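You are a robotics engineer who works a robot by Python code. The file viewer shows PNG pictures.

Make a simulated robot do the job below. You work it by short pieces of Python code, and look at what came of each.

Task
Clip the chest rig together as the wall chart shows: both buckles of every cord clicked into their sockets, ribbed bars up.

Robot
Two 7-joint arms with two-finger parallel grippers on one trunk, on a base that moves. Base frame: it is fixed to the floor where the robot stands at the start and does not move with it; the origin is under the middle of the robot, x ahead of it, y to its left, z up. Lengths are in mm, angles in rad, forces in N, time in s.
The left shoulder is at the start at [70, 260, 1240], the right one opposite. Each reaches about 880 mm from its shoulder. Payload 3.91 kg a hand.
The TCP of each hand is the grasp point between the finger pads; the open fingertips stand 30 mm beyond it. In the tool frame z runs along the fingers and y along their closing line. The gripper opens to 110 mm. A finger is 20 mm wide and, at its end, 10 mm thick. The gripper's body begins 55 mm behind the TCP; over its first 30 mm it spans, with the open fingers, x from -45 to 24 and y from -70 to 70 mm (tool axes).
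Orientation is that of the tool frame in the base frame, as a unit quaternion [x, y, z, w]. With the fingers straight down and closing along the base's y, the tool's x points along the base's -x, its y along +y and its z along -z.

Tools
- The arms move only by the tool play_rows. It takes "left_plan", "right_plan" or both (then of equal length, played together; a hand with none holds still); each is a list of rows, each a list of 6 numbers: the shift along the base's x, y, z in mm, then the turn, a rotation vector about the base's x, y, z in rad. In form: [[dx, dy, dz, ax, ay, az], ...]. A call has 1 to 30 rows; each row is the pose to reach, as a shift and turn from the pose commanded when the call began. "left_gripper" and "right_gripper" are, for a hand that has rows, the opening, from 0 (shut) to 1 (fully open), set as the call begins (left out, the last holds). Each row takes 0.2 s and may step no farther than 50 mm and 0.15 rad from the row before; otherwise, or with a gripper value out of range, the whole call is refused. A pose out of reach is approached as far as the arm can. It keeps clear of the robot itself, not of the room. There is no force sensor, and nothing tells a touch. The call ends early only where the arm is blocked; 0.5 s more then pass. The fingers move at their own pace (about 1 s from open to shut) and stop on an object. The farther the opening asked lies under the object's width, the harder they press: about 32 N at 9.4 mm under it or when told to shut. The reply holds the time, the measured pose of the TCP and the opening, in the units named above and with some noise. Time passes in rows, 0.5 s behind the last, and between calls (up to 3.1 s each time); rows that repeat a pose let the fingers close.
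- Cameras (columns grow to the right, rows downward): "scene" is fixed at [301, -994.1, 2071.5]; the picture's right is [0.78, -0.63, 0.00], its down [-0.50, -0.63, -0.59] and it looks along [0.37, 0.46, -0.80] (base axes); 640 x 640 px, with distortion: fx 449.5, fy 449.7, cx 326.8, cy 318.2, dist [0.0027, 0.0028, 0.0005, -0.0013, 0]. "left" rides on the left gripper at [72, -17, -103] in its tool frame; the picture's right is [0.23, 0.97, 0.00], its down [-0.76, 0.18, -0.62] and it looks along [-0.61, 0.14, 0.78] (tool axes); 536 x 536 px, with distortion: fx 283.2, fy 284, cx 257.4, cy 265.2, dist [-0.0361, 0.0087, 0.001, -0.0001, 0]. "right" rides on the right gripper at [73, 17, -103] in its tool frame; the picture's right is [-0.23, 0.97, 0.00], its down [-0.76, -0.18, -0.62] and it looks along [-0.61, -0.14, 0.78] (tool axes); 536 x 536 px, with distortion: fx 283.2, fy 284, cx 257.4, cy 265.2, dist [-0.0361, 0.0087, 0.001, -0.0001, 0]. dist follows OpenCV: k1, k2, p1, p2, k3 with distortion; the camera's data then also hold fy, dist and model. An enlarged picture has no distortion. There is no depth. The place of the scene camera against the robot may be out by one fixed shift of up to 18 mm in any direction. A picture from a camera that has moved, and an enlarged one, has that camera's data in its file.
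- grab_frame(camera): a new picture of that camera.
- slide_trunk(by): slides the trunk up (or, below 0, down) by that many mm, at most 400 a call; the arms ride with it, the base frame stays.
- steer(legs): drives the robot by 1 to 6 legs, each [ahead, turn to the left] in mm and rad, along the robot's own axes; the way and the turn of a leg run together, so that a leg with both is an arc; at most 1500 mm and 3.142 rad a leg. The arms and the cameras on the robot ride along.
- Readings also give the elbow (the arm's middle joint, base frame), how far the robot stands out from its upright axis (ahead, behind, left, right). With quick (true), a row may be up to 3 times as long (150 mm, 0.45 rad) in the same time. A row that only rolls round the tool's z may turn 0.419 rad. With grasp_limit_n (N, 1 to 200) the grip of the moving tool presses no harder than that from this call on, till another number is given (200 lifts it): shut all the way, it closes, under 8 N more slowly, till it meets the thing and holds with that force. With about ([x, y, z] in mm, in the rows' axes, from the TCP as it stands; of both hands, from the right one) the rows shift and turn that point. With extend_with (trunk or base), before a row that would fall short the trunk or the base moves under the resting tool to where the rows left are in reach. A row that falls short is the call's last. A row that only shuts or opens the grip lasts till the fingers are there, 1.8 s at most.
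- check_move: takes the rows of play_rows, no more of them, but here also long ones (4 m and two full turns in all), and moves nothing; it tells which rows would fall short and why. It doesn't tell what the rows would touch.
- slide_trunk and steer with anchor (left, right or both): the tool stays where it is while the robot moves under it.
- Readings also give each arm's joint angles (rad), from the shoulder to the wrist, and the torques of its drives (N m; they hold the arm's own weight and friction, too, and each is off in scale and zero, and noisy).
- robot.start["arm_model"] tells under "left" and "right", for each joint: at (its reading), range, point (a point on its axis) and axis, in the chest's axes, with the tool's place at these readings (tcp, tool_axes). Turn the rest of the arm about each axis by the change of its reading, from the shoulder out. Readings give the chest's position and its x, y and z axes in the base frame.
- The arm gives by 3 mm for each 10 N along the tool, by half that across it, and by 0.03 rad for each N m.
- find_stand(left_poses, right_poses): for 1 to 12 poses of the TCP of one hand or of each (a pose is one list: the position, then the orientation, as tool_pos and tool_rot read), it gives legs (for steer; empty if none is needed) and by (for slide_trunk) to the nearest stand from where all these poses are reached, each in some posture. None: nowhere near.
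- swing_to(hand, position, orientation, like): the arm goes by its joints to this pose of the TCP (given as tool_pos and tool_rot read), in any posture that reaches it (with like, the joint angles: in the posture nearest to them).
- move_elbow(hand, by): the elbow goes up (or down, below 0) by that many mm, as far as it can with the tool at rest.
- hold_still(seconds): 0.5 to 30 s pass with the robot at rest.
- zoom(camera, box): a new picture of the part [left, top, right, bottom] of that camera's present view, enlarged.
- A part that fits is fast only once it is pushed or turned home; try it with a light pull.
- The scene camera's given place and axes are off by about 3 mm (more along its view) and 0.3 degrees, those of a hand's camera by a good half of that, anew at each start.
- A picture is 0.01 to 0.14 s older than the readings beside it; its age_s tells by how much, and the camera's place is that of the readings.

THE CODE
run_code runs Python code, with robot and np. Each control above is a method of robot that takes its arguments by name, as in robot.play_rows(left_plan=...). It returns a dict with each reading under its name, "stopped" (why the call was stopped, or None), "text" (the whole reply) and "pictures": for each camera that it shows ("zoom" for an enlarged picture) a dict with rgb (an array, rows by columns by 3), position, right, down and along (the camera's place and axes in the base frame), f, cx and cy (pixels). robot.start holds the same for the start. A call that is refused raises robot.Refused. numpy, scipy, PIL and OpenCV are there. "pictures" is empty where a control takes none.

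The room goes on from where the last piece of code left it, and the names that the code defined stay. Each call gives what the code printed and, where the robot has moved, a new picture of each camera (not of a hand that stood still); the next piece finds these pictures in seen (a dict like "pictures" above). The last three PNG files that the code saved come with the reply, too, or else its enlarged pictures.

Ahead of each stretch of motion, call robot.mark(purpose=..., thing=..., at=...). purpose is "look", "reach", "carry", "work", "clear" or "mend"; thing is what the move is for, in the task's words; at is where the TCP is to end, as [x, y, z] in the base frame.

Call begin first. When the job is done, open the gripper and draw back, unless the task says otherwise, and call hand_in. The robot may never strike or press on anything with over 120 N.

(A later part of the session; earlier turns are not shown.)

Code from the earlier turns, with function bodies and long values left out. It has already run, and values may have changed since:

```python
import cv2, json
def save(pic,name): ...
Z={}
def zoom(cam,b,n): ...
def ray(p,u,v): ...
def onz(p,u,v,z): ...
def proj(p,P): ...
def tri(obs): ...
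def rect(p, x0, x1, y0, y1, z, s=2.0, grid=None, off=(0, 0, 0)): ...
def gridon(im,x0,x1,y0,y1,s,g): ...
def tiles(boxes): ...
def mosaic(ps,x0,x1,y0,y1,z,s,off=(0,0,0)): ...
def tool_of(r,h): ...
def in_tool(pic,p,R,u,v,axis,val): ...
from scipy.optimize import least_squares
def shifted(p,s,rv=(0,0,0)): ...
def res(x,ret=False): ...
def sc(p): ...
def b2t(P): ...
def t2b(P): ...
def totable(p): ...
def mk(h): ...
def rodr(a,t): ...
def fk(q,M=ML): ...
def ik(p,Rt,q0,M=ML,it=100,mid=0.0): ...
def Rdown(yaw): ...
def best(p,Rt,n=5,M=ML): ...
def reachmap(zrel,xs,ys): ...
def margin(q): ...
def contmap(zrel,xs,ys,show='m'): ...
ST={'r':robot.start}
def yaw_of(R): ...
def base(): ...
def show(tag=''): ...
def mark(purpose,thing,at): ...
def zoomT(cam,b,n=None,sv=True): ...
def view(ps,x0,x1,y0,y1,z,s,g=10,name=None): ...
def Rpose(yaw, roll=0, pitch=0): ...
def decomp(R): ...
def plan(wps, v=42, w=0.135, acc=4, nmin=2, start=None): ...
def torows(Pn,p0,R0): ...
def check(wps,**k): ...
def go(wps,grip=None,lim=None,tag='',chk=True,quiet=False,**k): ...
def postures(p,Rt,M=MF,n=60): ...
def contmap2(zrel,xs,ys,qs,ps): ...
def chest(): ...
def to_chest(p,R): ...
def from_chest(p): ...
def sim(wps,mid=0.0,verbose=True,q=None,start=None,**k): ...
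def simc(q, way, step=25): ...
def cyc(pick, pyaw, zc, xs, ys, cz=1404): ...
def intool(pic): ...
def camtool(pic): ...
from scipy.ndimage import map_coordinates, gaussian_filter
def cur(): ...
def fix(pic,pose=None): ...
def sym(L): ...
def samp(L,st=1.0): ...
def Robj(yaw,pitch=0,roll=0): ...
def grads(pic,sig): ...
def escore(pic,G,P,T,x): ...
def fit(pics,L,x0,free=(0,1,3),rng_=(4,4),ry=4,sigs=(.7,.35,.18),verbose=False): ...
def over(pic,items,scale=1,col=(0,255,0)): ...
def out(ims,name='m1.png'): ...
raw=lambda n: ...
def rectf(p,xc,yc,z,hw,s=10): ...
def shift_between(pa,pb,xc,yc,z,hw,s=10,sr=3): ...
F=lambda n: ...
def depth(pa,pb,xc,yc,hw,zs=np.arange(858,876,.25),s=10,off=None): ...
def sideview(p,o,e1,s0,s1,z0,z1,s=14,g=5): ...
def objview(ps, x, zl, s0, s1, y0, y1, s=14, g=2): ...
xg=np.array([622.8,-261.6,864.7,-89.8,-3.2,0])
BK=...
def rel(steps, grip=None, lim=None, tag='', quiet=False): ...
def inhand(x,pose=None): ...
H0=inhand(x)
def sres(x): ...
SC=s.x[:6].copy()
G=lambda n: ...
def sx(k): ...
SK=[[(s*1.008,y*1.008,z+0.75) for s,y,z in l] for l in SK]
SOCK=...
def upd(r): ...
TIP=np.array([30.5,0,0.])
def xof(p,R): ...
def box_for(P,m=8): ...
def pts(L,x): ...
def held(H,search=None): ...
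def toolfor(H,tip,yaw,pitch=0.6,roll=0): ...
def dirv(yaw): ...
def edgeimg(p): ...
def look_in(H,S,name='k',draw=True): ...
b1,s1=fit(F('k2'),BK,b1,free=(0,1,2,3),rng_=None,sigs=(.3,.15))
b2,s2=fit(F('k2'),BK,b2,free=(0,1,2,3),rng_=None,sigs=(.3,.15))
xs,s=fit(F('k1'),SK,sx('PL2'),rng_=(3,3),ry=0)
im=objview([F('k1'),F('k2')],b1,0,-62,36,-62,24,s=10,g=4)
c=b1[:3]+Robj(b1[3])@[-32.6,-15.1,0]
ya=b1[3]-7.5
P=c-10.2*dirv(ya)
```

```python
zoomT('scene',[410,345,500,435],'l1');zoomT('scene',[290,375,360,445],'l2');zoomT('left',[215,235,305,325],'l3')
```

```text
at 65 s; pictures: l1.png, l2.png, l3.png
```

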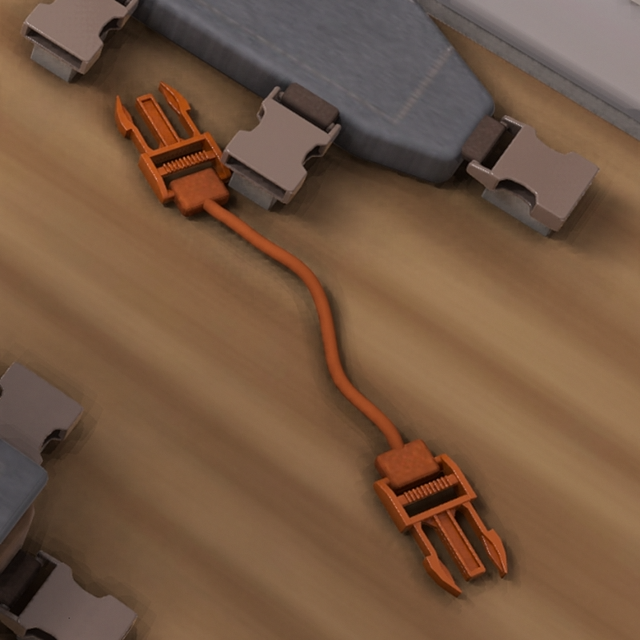

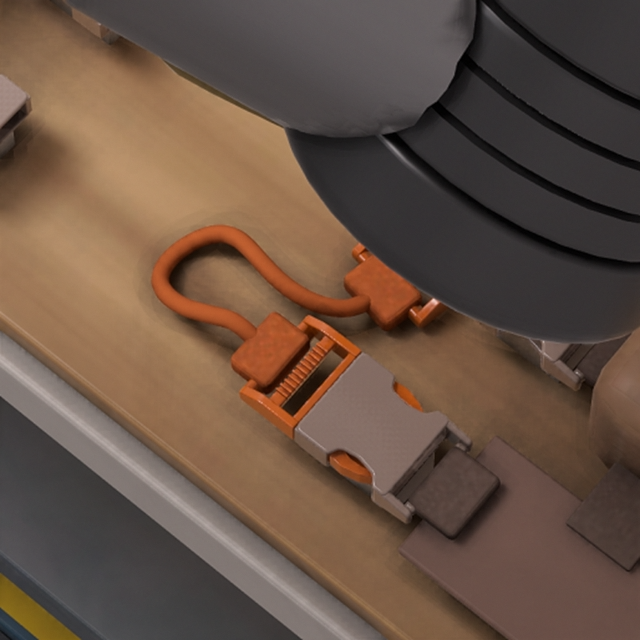

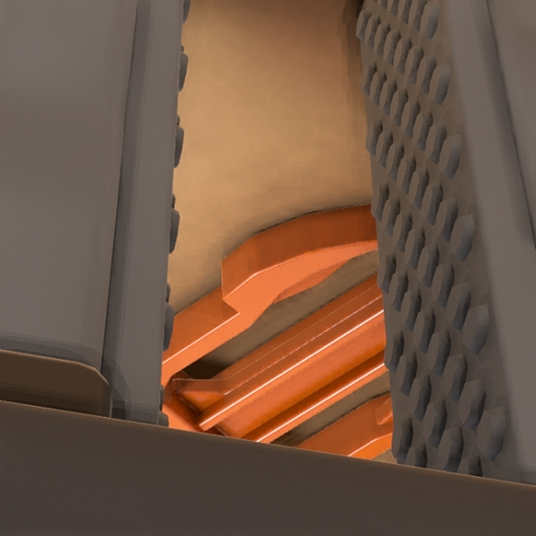

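```python
print('B1 tab',onz(G('l2'),383,287,879),'tongue root',onz(F('l3'),235,435,877.5),'barb',onz(F('l3'),223,303,877.5))
b,s=fit([F('l3')],BK,[566,-680,875,-33,-2.5,0],rng_=(10,10),ry=10);print(b,s)
o2a,s1=fit(G('l1'),BK,np.r_[onz(G('l1'),182,152,875),62,-2.5,0],rng_=(4,4),ry=14,sigs=(.8,.5));o2b,s2=fit(G('l1'),BK,np.r_[onz(G('l1'),441,521,875),-110,-2.5,0],rng_=(4,4),ry=14,sigs=(.8,.5));print(o2a,s1,o2b,s2)
out([over(F('l3'),[(BK,b)]),over(G('l2'),[(BK,b)]),over(G('l1'),[(BK,o2a),(BK,o2b)])])
```

```text
B1 tab [ 545.55 -686.63  879.  ] tongue root [ 569.44 -696.01  877.5 ] barb [ 583.53 -682.36  877.5 ]
[ 568.51 -686.35  875.    -23.9    -2.5     0.  ] 0.15381897626857546
[ 848.41 -838.17  875.     59.73   -2.5     0.  ] 0.6553770299641554 [  771.73 -1008.06   875.    -117.77    -2.5      0.  ] 0.7316254477229113
at 65 s; pictures: m1.png
```

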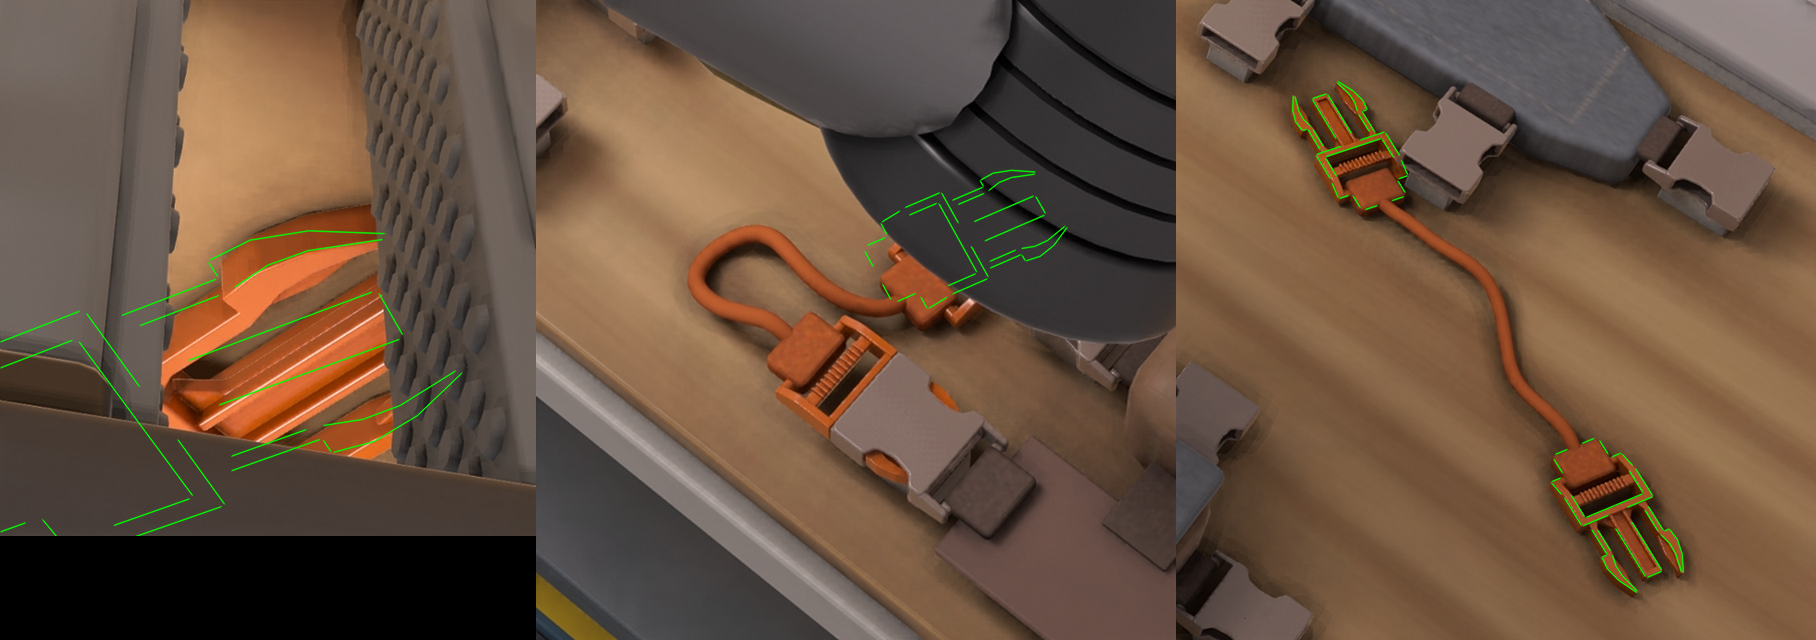

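```python
def hover_fit(x0,z,rng_=(6,6),ry=8,name='h',draw=True,extra=[]):
    x0=np.array([x0[0],x0[1],z,x0[3],-2.5,0.])
    zoomT('left',box_for(pts(BK,x0),22),name,False)
    x,s=fit(F(name),BK,x0,rng_=rng_,ry=ry);x2,s2=fit(F(name),BK,x,free=(0,1,2,3,4,5),rng_=None,sigs=(.3,.15))
    print('buckle',x,'%.2f'%s,'| free',x2,'%.2f'%s2)
    if draw: out([over(F(name),[(BK,x)]+extra,1.5)])
    return x
def finger_rects(P,yaw,w,th=10):
    L=[]
    for sg in(1,-1):
        L.append([(10,sg*w/2,0),(10,sg*(w/2+th),0),(-10,sg*(w/2+th),0),(-10,sg*w/2,0),(10,sg*w/2,0)])
    return (L,np.r_[P,yaw,0,0])
mark('reach','orange cord, second buckle',[537,-683,901.5])
r=go([([612,-662,935],22),([537,-683,945],-22)],grip=26,v=30)
b=hover_fit([568,-696,875,-22],875,draw=False)
zoomT('left',[190,40,410,260],'h_b',False)
Pg=b[:3]-32.8*dirv(b[3]);print(Pg)
out([over(F('h_b'),[(BK,b),finger_rects([Pg[0],Pg[1],899],b[3],26,13)],2)])
```

```text
t=67.9 tcp [ 536.04 -683.39  944.18] yaw -22.22 z-axis [0.006, 0.0, -1.0] w 26.2 stop None
   q [1.36, -0.045, 2.199, 2.112, 1.101, -0.501, 0.766] tau [25.88, 1.67, -5.12, 1.27, -0.18, 0.1, -0.05] base [ 109.99 -379.54  -91.32] chest z 1405.3
buckle [ 567.92 -694.1   875.     -9.52   -2.5     0.  ] 0.56 | free [ 568.29 -694.05  876.67   -9.68   -2.83   -0.28] 0.58
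[ 535.57 -688.68  875.  ]
at 68 s; pictures: scene, left, m1.png
```

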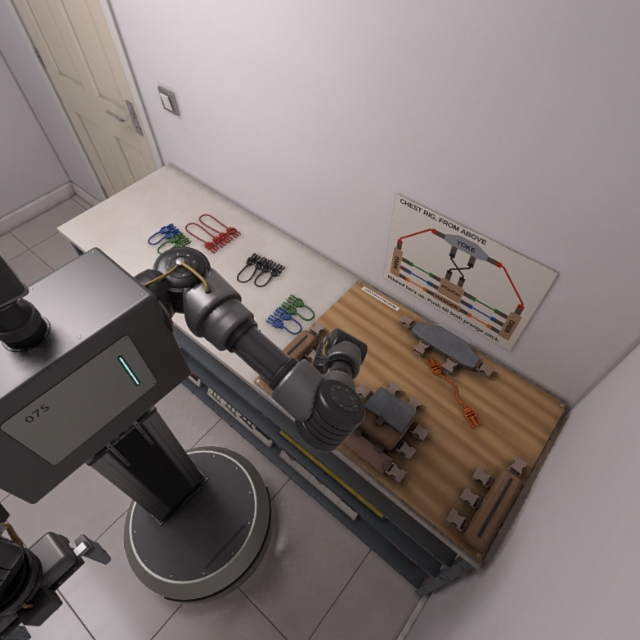

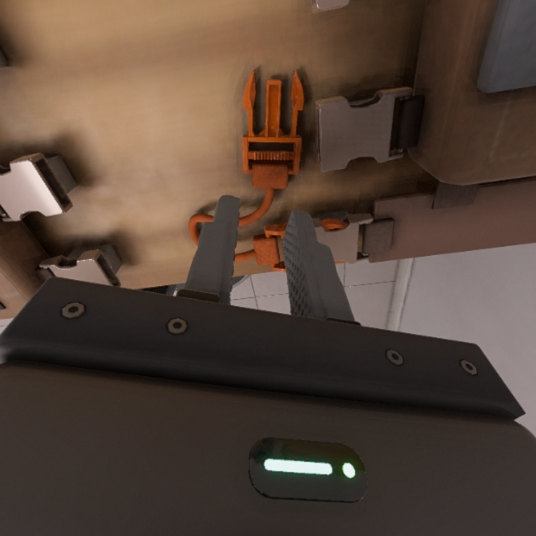

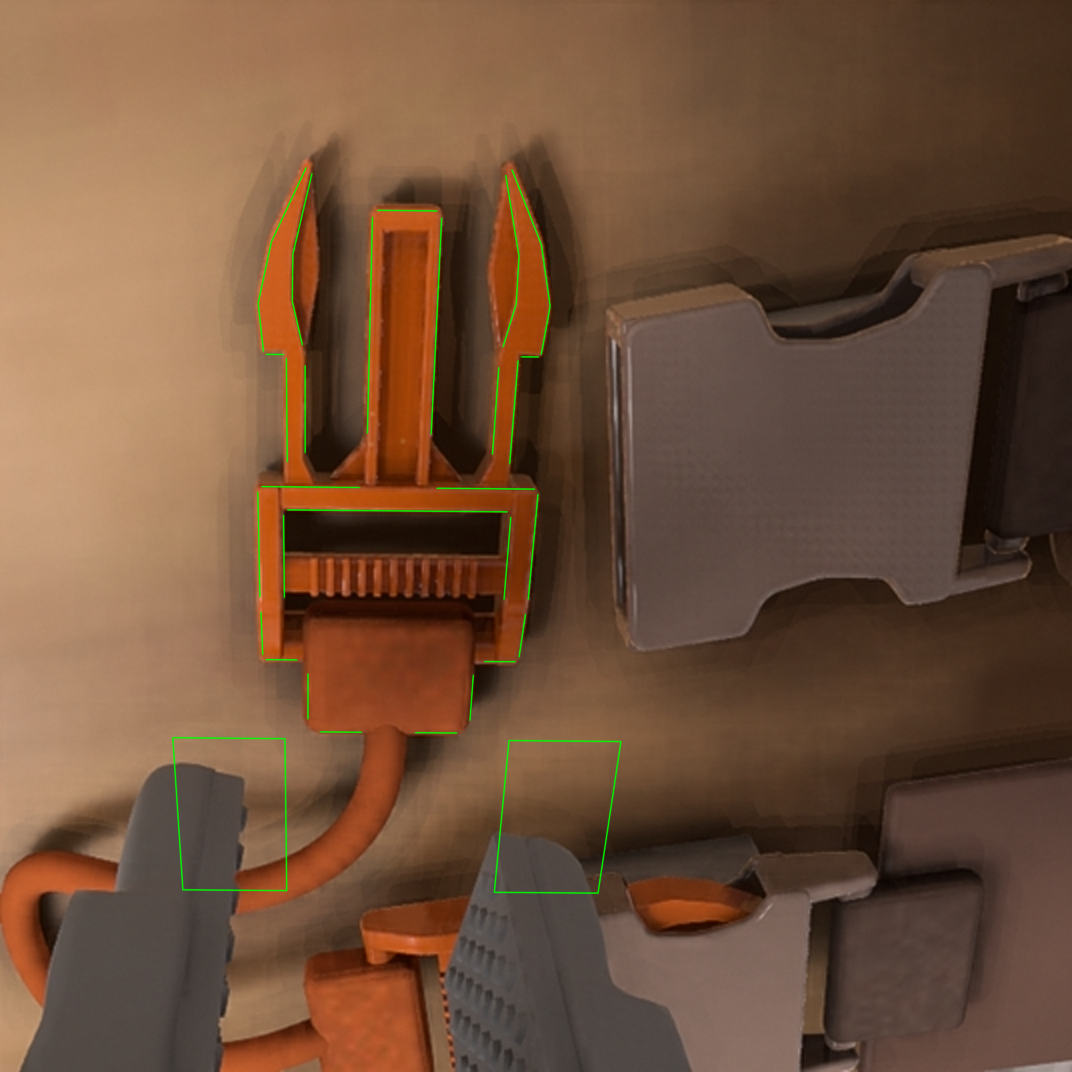

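```python
def ribz(pic,x):
    # depth correction (mm, + = higher) from the rib pitch, relative to the pose x
    im=objview([pic],x,4.3,-12.2,-9.0,-14,14,s=20,g=0).astype(float);y=14-(np.arange(im.shape[0])+.5)/20
    pr=im.mean(1);pr=pr-gaussian_filter(pr,(38,0));w=np.clip((10.2-np.abs(y))/2.0,0,1)
    ps=np.arange(1.8,2.0,.0005);sc_=[sum(np.sum(np.abs((pr*w[:,None]*np.exp(2j*np.pi*k*y/p)[:,None]).sum(0))**2) for k in(1,2,3)) for p in ps]
    p=ps[int(np.argmax(sc_))];d=pic['position'][2]-(x[2]+4.3)
    return p,d*(1-RIB/p)
RIB=1.9
for n in('f1','g2','h2','j2','k'):
    p,R=Z[n]['tool'];x=xof(p+R@H0[0],R@H0[1]);print(n,ribz(F(n),x))
for n,x in(('c2',xg),('e2',xg),('b6',xg),('k2',b1),('k2',b2),('h',b)): print(n,ribz(F(n),x),x[2])
Pg=b[:3]-32.8*dirv(b[3]);Pg[2]=901.5
r=go([(Pg+[0,0,30],b[3]),(Pg,b[3])],v=16)
rel([[0,0,0]],grip=0)
p,R=cur();Hn=inhand(np.r_[b[:2],875.2,b[3],-2.5,0]);x,s,pic=held(Hn,search=(2,2));H=inhand(x);print(Hn[0],H[0],x,s,ribz(pic,x));out([over(pic,[(BK,x)],1.5)])
```

```text
f1 (np.float64(1.9054999999999884), np.float64(0.36168234739218486))
g2 (np.float64(1.9054999999999884), np.float64(0.3622849339707842))
h2 (np.float64(1.9029999999999887), np.float64(0.19792218249757795))
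j2 (np.float64(1.900499999999989), np.float64(0.033593237420994605))
k (np.float64(1.899999999999989), np.float64(-7.374857485454155e-13))
c2 (np.float64(1.9054999999999884), np.float64(0.35646648177834894)) 864.7
e2 (np.float64(1.9024999999999888), np.float64(0.16228571999212538)) 864.7
b6 (np.float64(1.9054999999999884), np.float64(0.5105520964601838)) 864.7
k2 (np.float64(1.9124999999999877), np.float64(1.1153720366310647)) 875.5176778148833
k2 (np.float64(1.9109999999999878), np.float64(0.9864213058982338)) 874.8013161856409
h (np.float64(1.928499999999986), np.float64(2.477378391087664)) 875.0
 t=69.6 tcp [ 536.1  -689.2   901.45] yaw -9.55 z-axis [-0.002, -0.002, -1.0] w 26.2 stop None
   q [1.274, -0.058, 2.232, 1.979, 1.044, -0.532, 1.121] tau [25.04, 2.15, -4.67, 1.4, -0.11, 0.1, 0.08] base [ 109.99 -379.54  -91.32] chest z 1405.1
 t=70.1 tcp [ 536.03 -689.09  901.39] yaw -9.52 z-axis [-0.001, -0.0, -1.0] w 21.0 stop None
   q [1.274, -0.059, 2.231, 1.979, 1.044, -0.532, 1.124] tau [25.96, 1.49, -4.87, 0.84, -0.12, 0.04, 0.02] base [ 109.99 -379.54  -91.32] chest z 1405.1
[32.31 -0.35 26.14] [33.27  0.31 25.07] [ 568.75 -694.91  876.28  -10.6    -2.12    0.25] 0.5612057190311948 (np.float64(1.900999999999989), np.float64(0.06470244753559651))
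at 70 s; pictures: scene, left, m1.png
```

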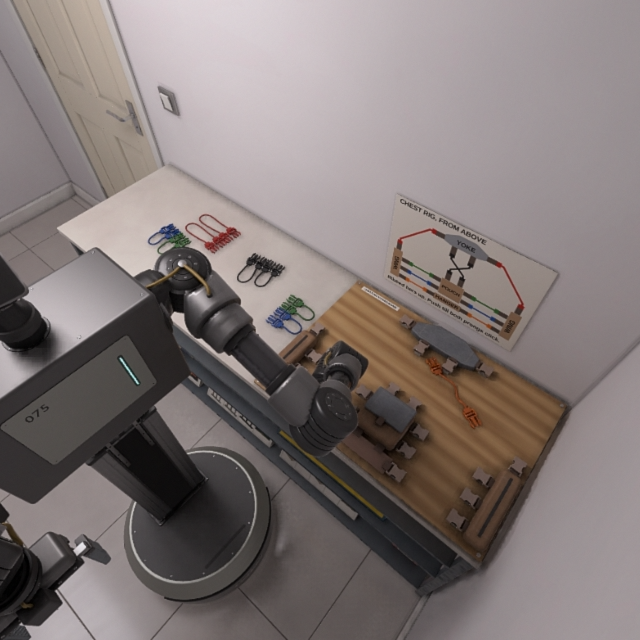

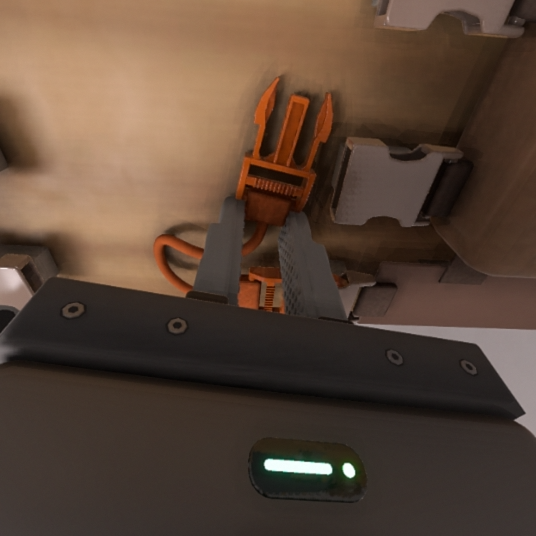

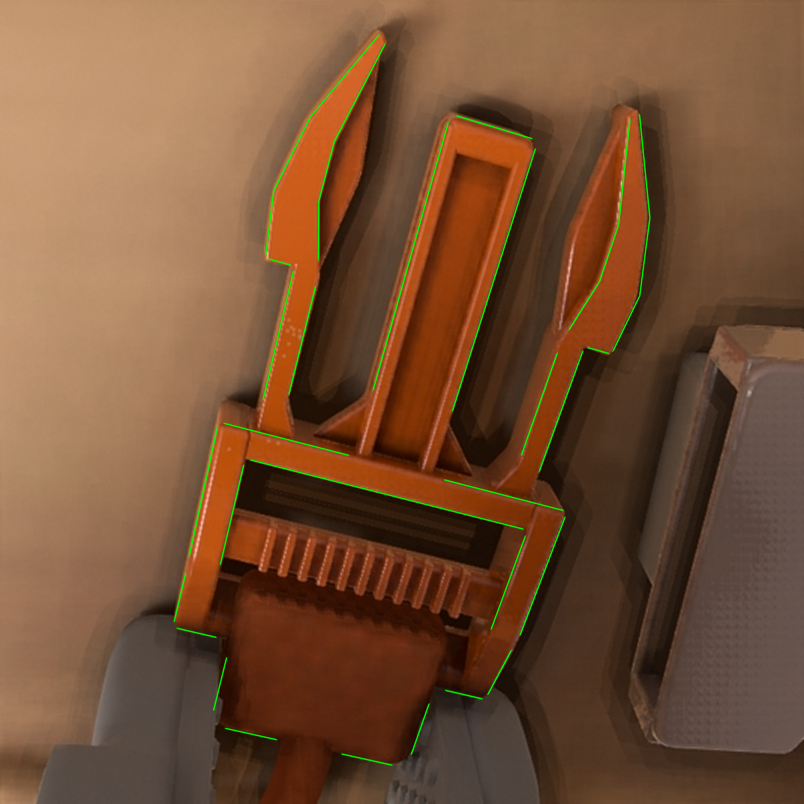

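```python
RIB=1.903;ZS=894.4;ZB=876.3;ZT=864.9
def measure_grip(b,draw=False,nominal=True):
    Hn=inhand(np.r_[b[:4],-2.5,0]);x,s,pic=held(Hn,search=(2,2));x0=x.copy()
    if nominal: x[4]=(x[4]-2.4)/2;x[5]=x[5]/2
    for i in range(2):
        dz=ribz(pic,x)[1];o=pic['position'];c=x[:3]+Robj(*x[3:])@[-10.6,0,4.3];x[:3]+=(c-o)*dz/(c[2]-o[2])
        x,s=fit(pic,BK,x,free=(0,1,3),rng_=None,sigs=(.15,))
    H=inhand(x);print('grip',H[0],'pose',x,'free fit',x0[2:],'%.2f'%s)
    if draw: out([over(pic,[(BK,x)],1.5)])
    return H
H=measure_grip(np.r_[b[:2],ZB,b[3]])
def sight(H,k,draw=True):
    S=sx(k);p,R=cur();x0=xof(p+R@H[0],R@H[1]);zoomT('left',[205,0,435,230],'s',False);pic=F('s')
    x,sb=fit(pic,BK,x0,free=(0,1,3),rng_=None,sigs=(.3,.15))
    xs,s=fit(pic,SK,S,free=(0,1,3),rng_=(4,4),ry=0);xz,s2=fit(pic,SK,xs,free=(0,1,2,3),rng_=None,sigs=(.25,.15))
    tip=x[:3]+Robj(*x[3:])@TIP;d=Robj(S[3]).T@(tip-xs[:3]);dy=(x[3]-(S[3]+0.15)+180)%360-180
    print('tip in socket frame',d,'dyaw %.2f pitch %.2f roll %.2f'%(dy,x[4],x[5]),'| slip',x[:2]-x0[:2],'%.2f'%(x[3]-x0[3]),'rib dz %.2f'%ribz(pic,x)[1],'| socket',xs[:4],'z by scale %.2f'%xz[2],'scores %.2f %.2f'%(sb,s))
    if draw: out([over(pic,[(SK,xs),(BK,x)],1.5)])
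    return dict(d=d,dyaw=dy,zs=xz[2],x=x,xs=xs,s=s,sb=sb)
def pre(H,k,gap=4.5,yaw=None):
    S=sx(k);y=S[3] if yaw is None else yaw
    return toolfor(H,S[:3]-gap*dirv(y),y+0.15,pitch=0.8)
T=pre(H,'LW0');print(T)
mark('carry','orange cord, second buckle to the left wing',T[0])
p,R=cur()
r=go([(p+[0,4,22],-8,0,0),([535,-660,930],40,0,2),(T[0]+[4,-8,5],84,T[2],T[3]),T],v=25)
A=sight(H,'LW0')
```

```text
grip [33.18  0.3  25.38] pose [ 568.67 -694.89  875.97  -10.41   -2.28    0.06] free fit [876.19 -10.36  -2.17   0.13] 0.60
(array([ 500.84, -637.96,  917.57]), np.float64(91.04130842015813), np.float64(-0.15272284031192632), np.float64(3.0060881016118453))
 t=73.9 tcp [ 500.8  -637.02  917.59] yaw 91.26 z-axis [0.002, 0.051, -0.999] w 21.0 stop None
   q [1.286, -0.089, 2.307, 2.171, 1.033, -0.607, 2.758] tau [23.4, 1.94, -4.02, 1.53, -0.2, 0.27, 0.01] base [ 109.99 -379.54  -91.32] chest z 1403.1
tip in socket frame [-3.07  0.03 -0.11] dyaw -0.87 pitch 0.69 roll -0.01 | slip [0.48 0.08] -1.09 rib dz 0.16 | socket [ 501.31 -568.96  894.4    90.41] z by scale 895.85 scores 0.52 0.34
at 74 s; pictures: scene, left, m1.png
```

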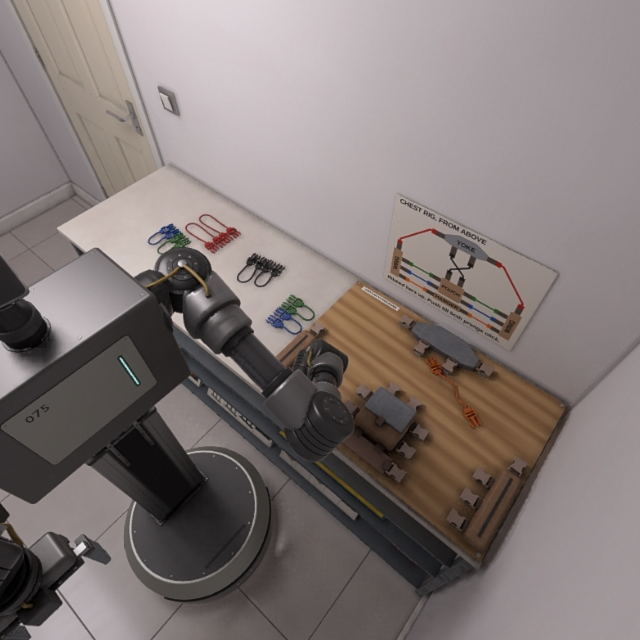

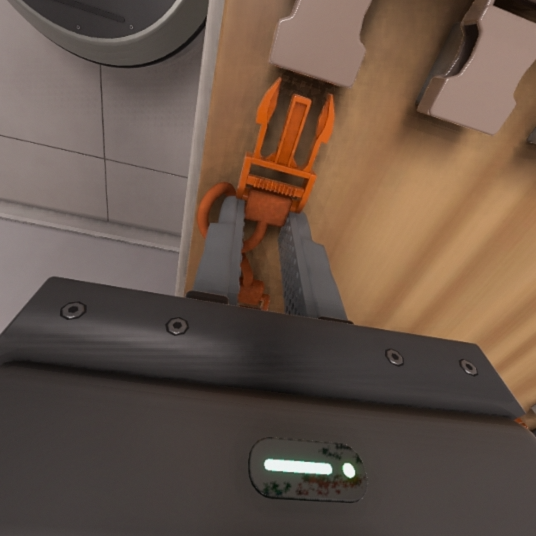

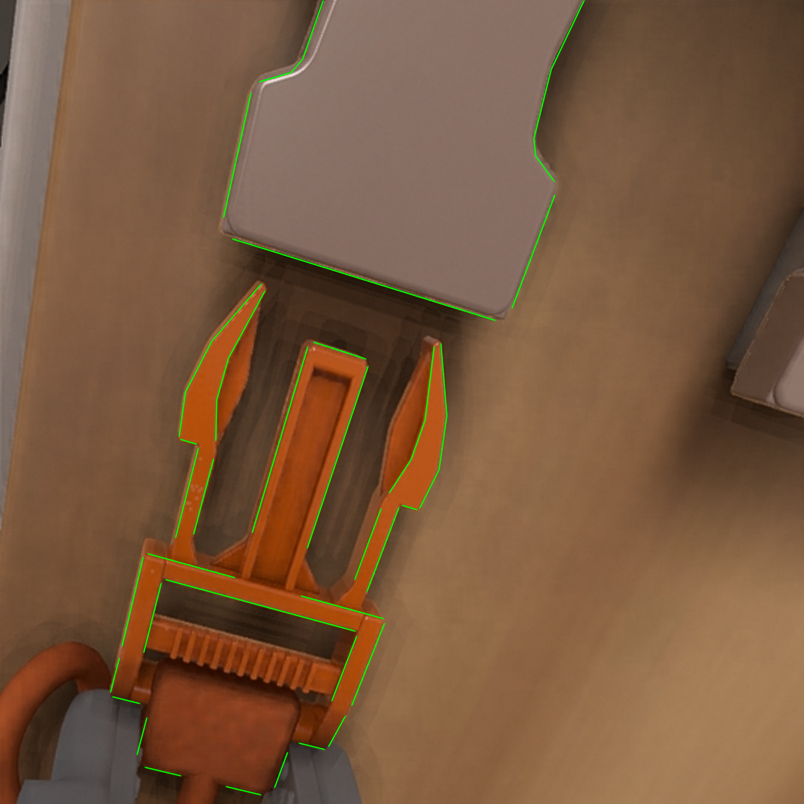

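```python
def feed(A,k,depth=5.5,dz=0.0,name=''):
    S=sx(k);Rs=Robj(S[3]);p,R=cur();tip=A['x'][:3]+Robj(*A['x'][3:])@TIP
    dy=-A['dyaw'];rot=Robj(dy)@(tip-p)-(tip-p)
    lat=Rs@[0,-A['d'][1],-A['d'][2]+dz]-rot;g=-A['d'][0];f=Rs@[1,0,0]
    return rel([np.r_[lat+f*a,0,0,dy] for a in(min(g*.4,g-1.5),g+.5,g+depth)])
def home(A,k,over_=2.3):
    f=Robj(sx(k)[3])@[1,0,0];D=30.4-A['d'][0]+over_
    return rel([f*D*t for t in(.2,.48,.76,.93,1)])
mark('work','orange buckle into the left wing socket',T[0]+[0,35,0])
feed(A,'LW0',dz=.2);A=sight(H,'LW0')
```

```text
t=74.9 tcp [ 501.56 -629.45  918.58] yaw 92.08 z-axis [0.003, 0.049, -0.999] w 21.0 stop None
   q [1.264, -0.084, 2.292, 2.19, 1.073, -0.627, 2.733] tau [23.17, 1.08, -4.08, 1.58, -0.19, 0.33, 0.11] base [ 109.99 -379.54  -91.32] chest z 1402.6
tip in socket frame [4.61 0.2  0.81] dyaw 0.18 pitch 0.62 roll -0.12 | slip [0.43 0.07] -0.86 rib dz 0.07 | socket [ 501.19 -569.11  894.4    89.79] z by scale 894.46 scores 0.50 0.41
at 75 s; pictures: scene, left, m1.png
```

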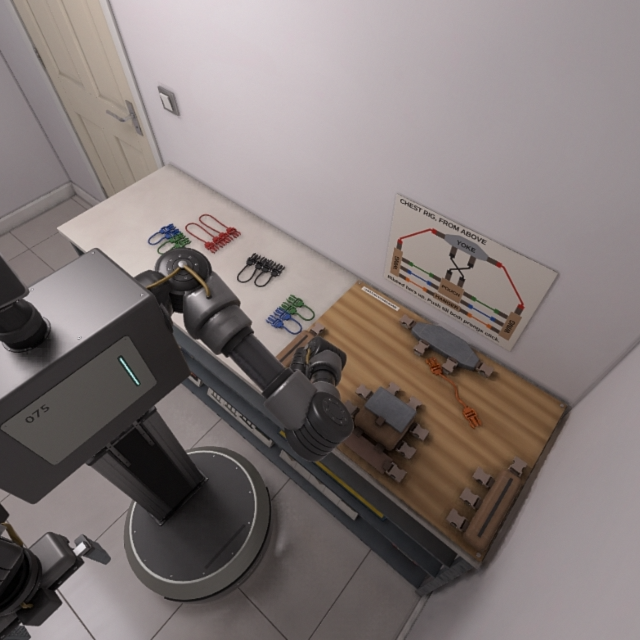

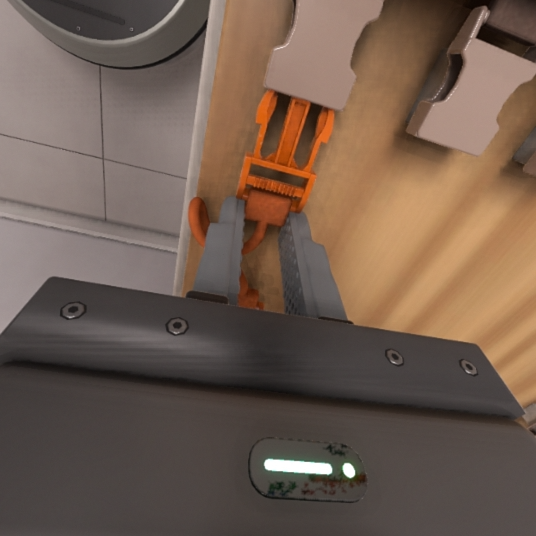

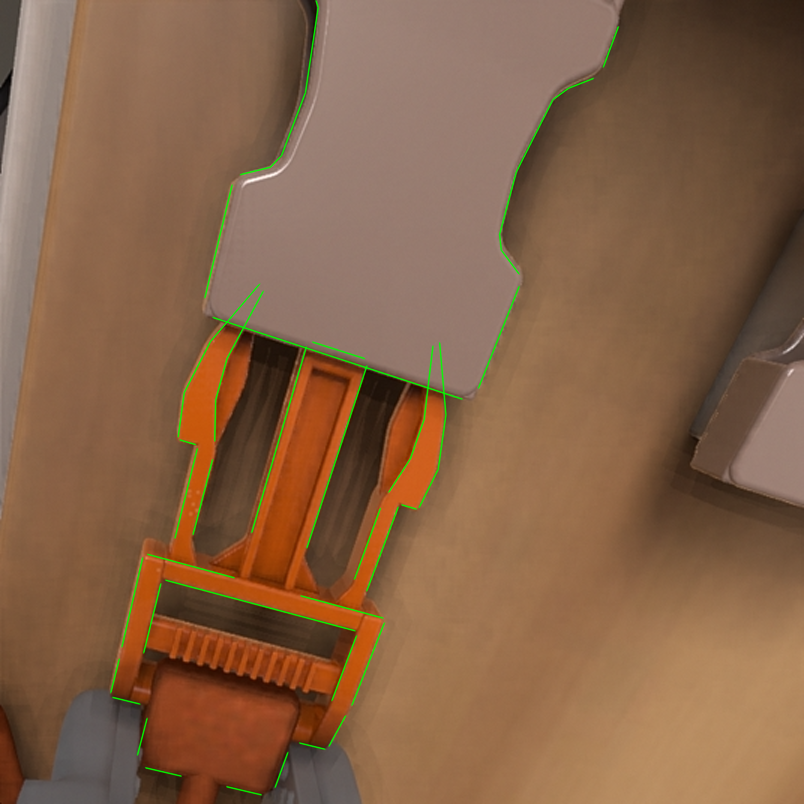

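```python
def home(A,k,over_=2.0,pull=4.3,dz=0):
    f=Robj(sx(k)[3])@[1,0,0];D=30.4-A['d'][0]+over_;z=np.array([0,0,dz])
    return rel([f*D*t+z for t in(.2,.48,.76,.93,1,1)]+[f*(D-pull*.6)+z,f*(D-pull)+z])
def seated(H,k,name='m1.png'):
    S=sx(k);p,R=cur();x0=xof(p+R@H[0],R@H[1]);zoomT('left',box_for(pts(BK,x0),20),'s',False);pic=F('s')
    xs,s=fit(pic,SK,S,free=(0,1,3),rng_=(4,4),ry=0);xz,_=fit(pic,SK,xs,free=(0,1,2,3),rng_=None,sigs=(.25,.15))
    FR=[l for l in BK if max(a[0] for a in l)<-1 or min(a[0] for a in l)<-10]
    x,sb=fit(pic,FR,x0,free=(0,1),rng_=None,sigs=(.3,.15));tip=x[:3]+Robj(*x[3:])@TIP
    print('seated: tip in socket frame',Robj(S[3]).T@(tip-xs[:3]),'slip',x[:2]-x0[:2],'socket',xs[:4],'z by scale %.2f'%xz[2])
    out([cv2.resize(pic['rgb'],None,fx=1.3,fy=1.3,interpolation=cv2.INTER_CUBIC)],name)
home(A,'LW0',dz=-.3);seated(H,'LW0')
```

```text
t=76.9 tcp [ 501.23 -602.54  917.49] yaw 91.86 z-axis [0.002, 0.05, -0.999] w 21.0 stop None
   q [1.192, -0.07, 2.264, 2.231, 1.178, -0.688, 2.632] tau [23.96, 1.2, -4.02, 1.56, 0.34, -0.01, 0.19] base [ 110.01 -379.44  -91.32] chest z 1404.6
seated: tip in socket frame [30.55  0.31 -0.26] slip [0.19 0.02] socket [ 500.49 -568.19  894.4    90.19] z by scale 894.53
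at 77 s; pictures: scene, left, m1.png
```

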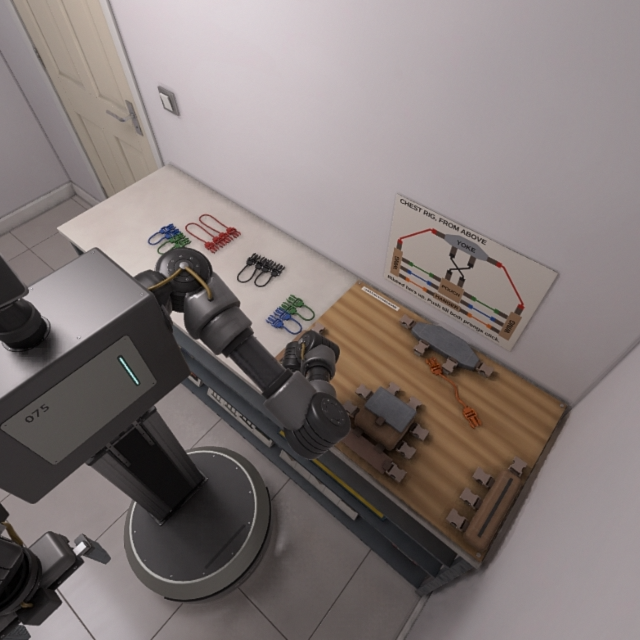

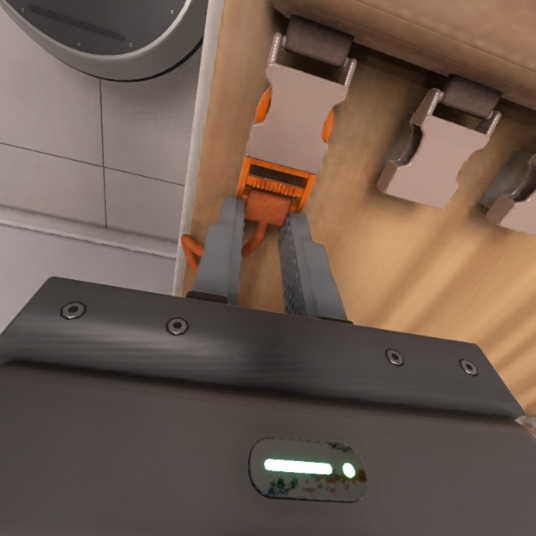

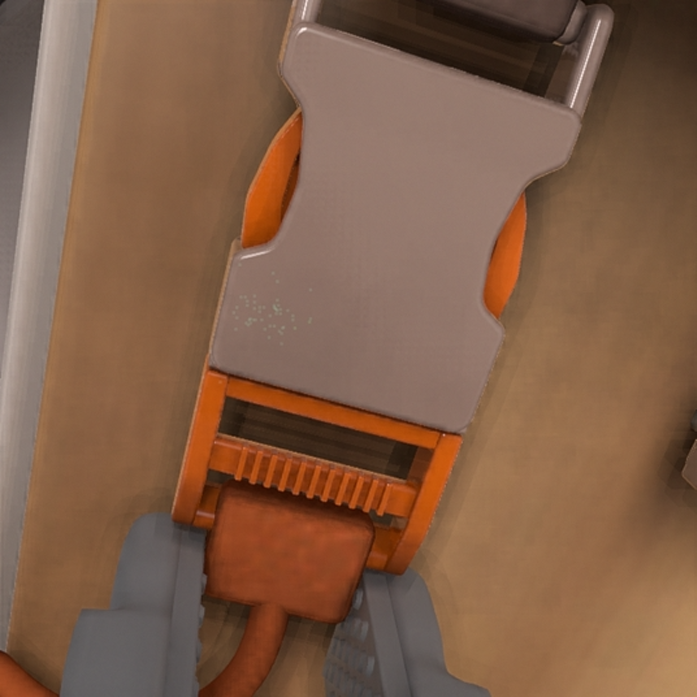

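```python
def release(k,up=34,w=30,then=(0,0)):
    f=Robj(sx(k)[3])@[1,0,0]*1.5
    mark('clear','buckle latched in its socket',cur()[0]+[then[0],then[1],up])
    return rel([f,f,f+[0,0,9],f+[then[0],then[1],up]],grip=w,quiet=True)
def drive(Yt,Xt=112,tag=''):
    X,Y,h=base();L=Y-Yt;e=np.radians(h+90)
    # two arcs: end on the line X=Xt, heading -90
    a=L/2;t1=(Xt-X-e*(1.5*a))/a;t2=-e-t1
    if abs(t1)>.12 or abs(t2)>.12 or (abs(t1)<.02 and abs(t2)<.03): legs=[[float(L),float(-e)]]
    else: legs=[[float(a),float(t1)],[float(a),float(t2)]]
    y0=decomp(cur()[1])[0];r=upd(robot.steer(legs=legs));ST['yaw']+=(decomp(cur()[1])[0]-y0+180)%360-180;print(legs);show(tag);return r
release('LW0',up=45,then=(6,-3))
Pg=o2b[:3]-32.8*dirv(o2b[3]);mark('reach','second orange cord, first buckle',[Pg[0],Pg[1],903])
p,R=cur();go([([570,-650,1000],20),([650,-690,1005],-60)],v=42,quiet=True)
drive(-650)
r=go([([Pg[0],Pg[1],945],o2b[3])],v=40)
b=hover_fit(o2b,ZB)
```

```text
[[135.2288749632637, 0.04941537927880995], [135.2288749632637, -0.026363432362173183]]
 t=85.9 tcp [ 658.51 -953.37 1004.4 ] yaw -58.67 z-axis [0.001, 0.001, -1.0] w 29.8 stop None
   q [1.459, 0.215, 1.993, 1.972, 1.241, -0.251, -0.047] tau [25.63, 1.66, -6.2, -0.27, -0.12, 0.08, -0.03] base [ 113.5  -654.95  -90.35] chest z 1402.8
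 t=88.4 tcp [ 786.91 -977.88  945.29] yaw -117.51 z-axis [0.001, 0.001, -1.0] w 29.8 stop None
   q [1.257, 0.483, 1.998, 1.288, 1.227, -0.188, -0.705] tau [23.42, 4.34, -5.98, -0.26, -0.22, 0.06, 0.03] base [ 113.42 -654.83  -90.35] chest z 1405.4
buckle [  773.78 -1013.56   876.3   -118.15    -2.5      0.  ] 0.46 | free [  773.52 -1014.48   878.16  -116.63     7.37    -0.27] 0.47
at 88 s; pictures: scene, right, left, m1.png
```

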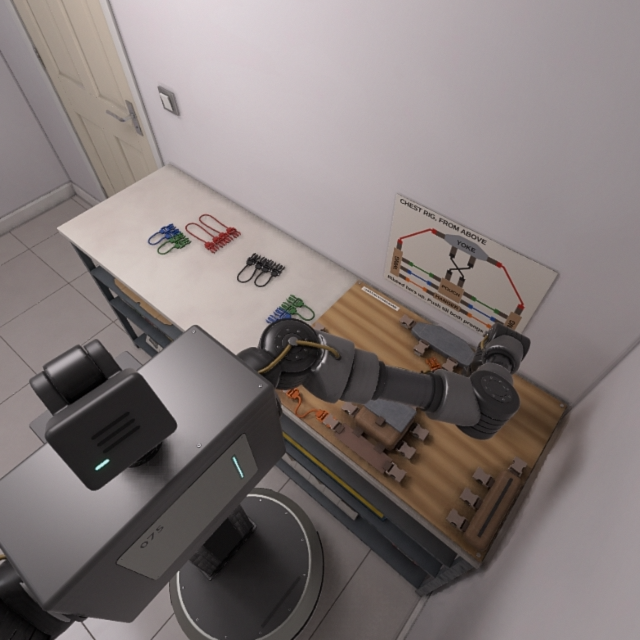

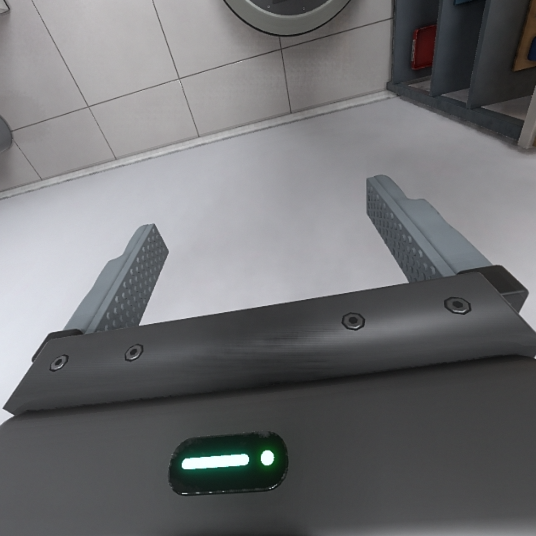

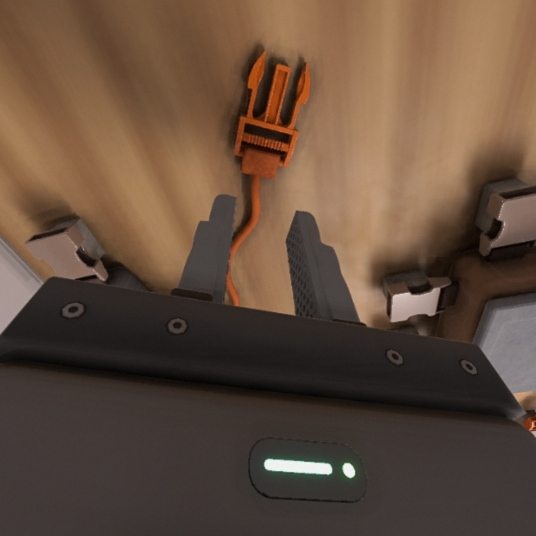

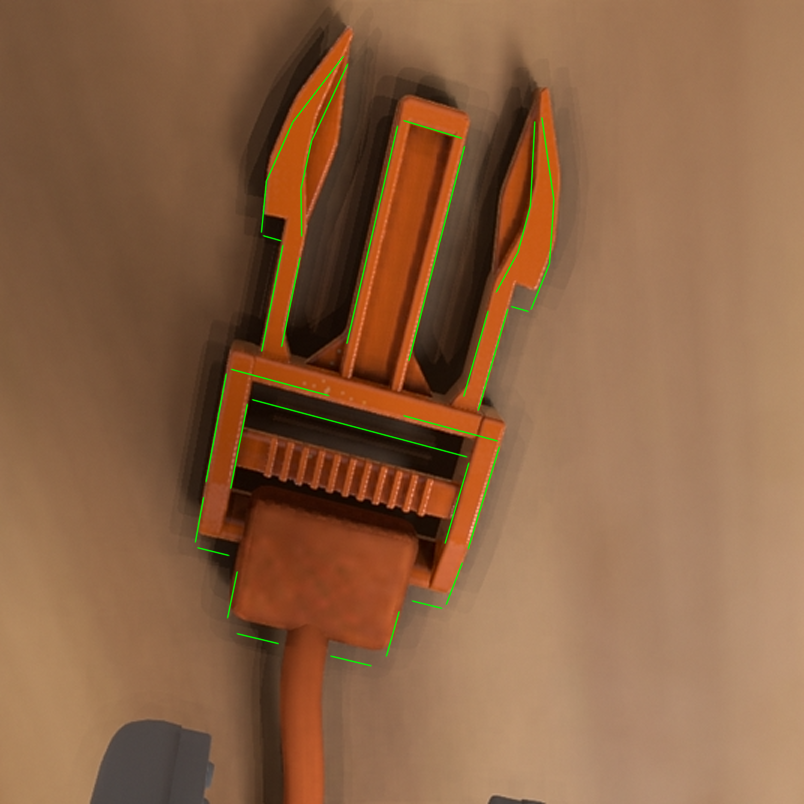

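```python
def fit_multi(pic,L,x0,R=8,ry=8,sg=.6,n=6):
    P,T=samp(L);x=np.array(x0,float);Gd=grads(pic,max(.8,sg*pic['f']/np.linalg.norm(pic['position']-x[:3])))
    C=[x+np.array([a,b,0,c,0,0]) for a in np.arange(-R,R+.1,1) for b in np.arange(-R,R+.1,1) for c in np.arange(-ry,ry+.1,2.0)]
    sc_=np.array([escore(pic,Gd,P,T,c) for c in C]);o=np.argsort(-sc_);keep=[]
    for i in o:
        if all(np.abs((C[i]-k)/[1.2,1.2,1,2.5,1,1]).max()>1 for k in keep):keep.append(C[i])
        if len(keep)==n:break
    return max([fit(pic,L,k,rng_=None,sigs=(.4,.2)) for k in keep],key=lambda a:a[1])
def hover_fit(x0,z,R=8,ry=8,name='h',draw=True,extra=[],m=30):
    x0=np.array([x0[0],x0[1],z,x0[3],-2.5,0.])
    zoomT('left',box_for(pts(BK,x0),m),name,False)
    x,s=fit_multi(F(name),BK,x0,R,ry);x2,s2=fit(F(name),BK,x,free=(0,1,2,3,4,5),rng_=None,sigs=(.3,.15))
    print('buckle',x,'%.2f'%s,'| free',x2,'%.2f'%s2,'rib dz %.2f'%ribz(F(name),x)[1])
    if draw: out([over(F(name),[(BK,x)]+extra,1.3)])
    return x
b=hover_fit(b,ZB)
SO=[]
for n,ks in[('z_lw',['LW0','LW1','LW2']),('z_pouch',['PL0','PL1','PL2','PR0']),('z_rw',['RW0','RW2','RWT']),('z_yoke',['YL','YBL','YBR','YR'])]:
    for k in ks:
        x,s=fit_multi(G(n),SK,sx(k),R=9,ry=0);SO.append((n,k,proj(G(n),x[:3]+[0,0,5])[0]));print(k,x[:2]-sx(k)[:2],'%.2f'%s,end=' | ')
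known={'LW0':(500.7,-568.7),'LW1':(566.7,-568.7),'LW2':(632.7,-568.7),'PL0':(501.7,-705),'PL1':(567,-717),'PL2':(633.3,-716.5),'YL':(923.9,-671.5),'YBL':(847.8,-781.1),'YBR':(848.1,-880.9)}
uvb=proj(G('l1'),o2b[:3])[0]
def sres2(x):
    o=list(sres(np.r_[x,900])[:15])
    for n,k,uv in SO:
        if k in known:
            a,d=ray(totable(shifted(Z[n],x[:3],x[3:6])),*uv);o+=list(np.cross(np.r_[known[k],ZS+5]-a,d)/.7)
    a,d=ray(totable(shifted(Z['l1'],x[:3],x[3:6])),*uvb);o+=list(np.cross(b[:3]-a,d)/.7)
    return np.r_[o,x[:3]/12,x[3:6]/0.004]
s=least_squares(sres2,SC,x_scale=[1,1,1,.001,.001,.001]);print('\n',s.x[:3],s.x[3:]*1000,np.abs(s.fun).max(),s.fun.std());SC=s.x.copy()
for n,k,uv in SO: print(k,onz(G(n),*uv,ZS+5)[:2],end=' ')
```

```text
buckle [  772.84 -1015.37   876.3   -118.01    -2.5      0.  ] 0.68 | free [  772.85 -1015.5    876.84  -118.07    -2.81     0.25] 0.65 rib dz 0.92
LW0 [0.79 2.72] 0.79 | LW1 [0.14 3.1 ] 0.82 | LW2 [-0.47  3.49] 0.83 | PL0 [1.1  3.13] 0.56 | PL1 [0.36 3.19] 0.58 | PL2 [-0.19  3.5 ] 0.61 | PR0 [1.84 4.79] 0.74 | RW0 [1.81 5.5 ] 0.69 | RW2 [0.58 6.33] 0.62 | RWT [0.07 6.83] 0.60 | YL [-2.   4.6] 0.60 | YBL [-1.68  4.89] 0.76 | YBR [-1.54  5.48] 0.78 | YR [-0.96  7.32] 0.58 | 
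 [ 4.05 -3.4  -8.61] [-1.07 -0.07 -0.63] 0.8266000320100733 0.34497211207853784
LW0 [ 501.05 -568.58] LW1 [ 566.89 -568.35] LW2 [ 632.76 -568.11] PL0 [ 501.48 -704.66] PL1 [ 567.15 -717.33] PL2 [ 633.1  -717.16] PR0 [ 502.38 -960.11] RW0 [  502.78 -1096.15] RW2 [  634.68 -1095.5 ] RWT [  738.52 -1172.87] YL [ 924.19 -671.12] YBL [ 847.85 -781.16] YBR [ 848.21 -881.34] YR [ 925.39 -990.53]
at 88 s; pictures: m1.png
```

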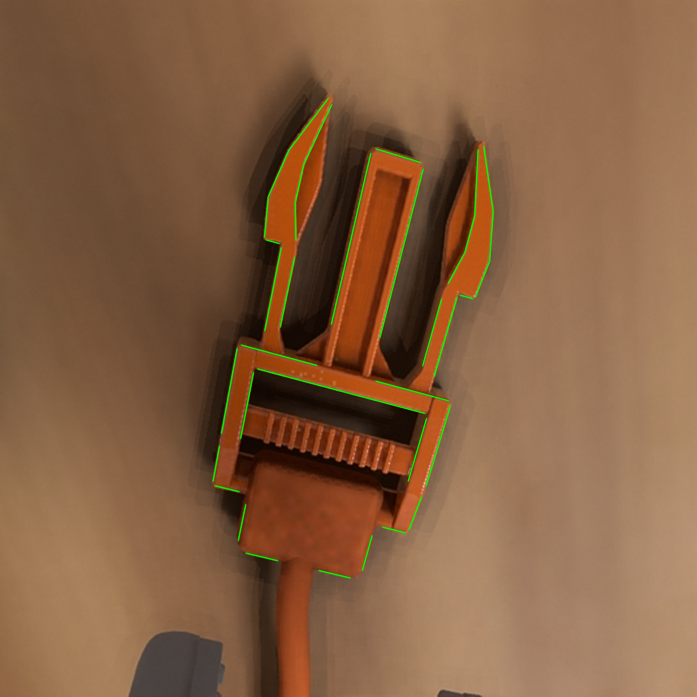

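```python
for n,k,uv in SO: SOCK[k]=(*onz(G(n),*uv,ZS+5)[:2],SOCK[k][2])
SOCK.update(PR1=(568.1,-947.4,90),PR2=(634.1,-947.1,90),RW1=(568.7,-1095.8,-90),LWT=(736.6,-491.2,180),PTL=(710,-794.5,180),PTR=(710.3,-867.5,180))
def grasp(b,s=-32.8,clear=1.3,grip=None,lim=None,above=22,y=0):
    yaw=b[3]+360*round((ST['yaw']-b[3])/360);Pg=b[:3]+Robj(b[3])@[s,y,0];Pg[2]=b[2]+25.4+clear
    go([(Pg+[0,0,above],yaw),(Pg,yaw)],v=18,grip=grip,quiet=True)
    rel([[0,0,0]],grip=0,lim=lim,tag='gripped')
grasp(b);H=measure_grip(b)
T=pre(H,'RW0');mark('carry','second orange cord, first buckle to the right wing',T[0]);p,R=cur()
r=go([(p+[-8,-10,20],-118),([690,-1025,930],-125),([560,-1018,930],-112,0,2),(T[0]+[5,5,6],-93,T[2],T[3]),T],v=28)
A=sight(H,'RW0')
```

```text
gripped t=90.7 tcp [ 788.25 -987.54  903.13] yaw -117.96 z-axis [0.001, 0.0, -1.0] w 20.9 stop None
   q [1.175, 0.501, 2.079, 1.134, 1.147, -0.185, -0.597] tau [23.47, 6.08, -5.41, -0.66, -0.06, 0.14, 0.0] base [ 113.42 -654.83  -90.35] chest z 1405.5
grip [32.95  0.12 26.26] pose [  772.73 -1016.58   876.85  -118.83    -2.35     0.32] free fit [ 876.79 -118.84   -2.29    0.63] 0.62
 t=94.2 tcp [  502.62 -1026.78   919.82] yaw -89.23 z-axis [-0.006, -0.054, -0.999] w 21.0 stop None
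   q [1.36, -0.22, 2.185, 1.936, 1.019, -0.471, -0.077] tau [27.54, 0.7, -5.21, 0.54, -0.13, 0.04, 0.03] base [ 113.42 -654.83  -90.23] chest z 1401.6
tip in socket frame [-4.84  0.01  1.39] dyaw -0.04 pitch 0.78 roll -0.06 | slip [ 0.07 -0.14] 0.23 rib dz -0.13 | socket [  502.91 -1096.57   894.4    -89.76] z by scale 895.65 scores 0.50 0.33
at 94 s; pictures: scene, left, m1.png
```

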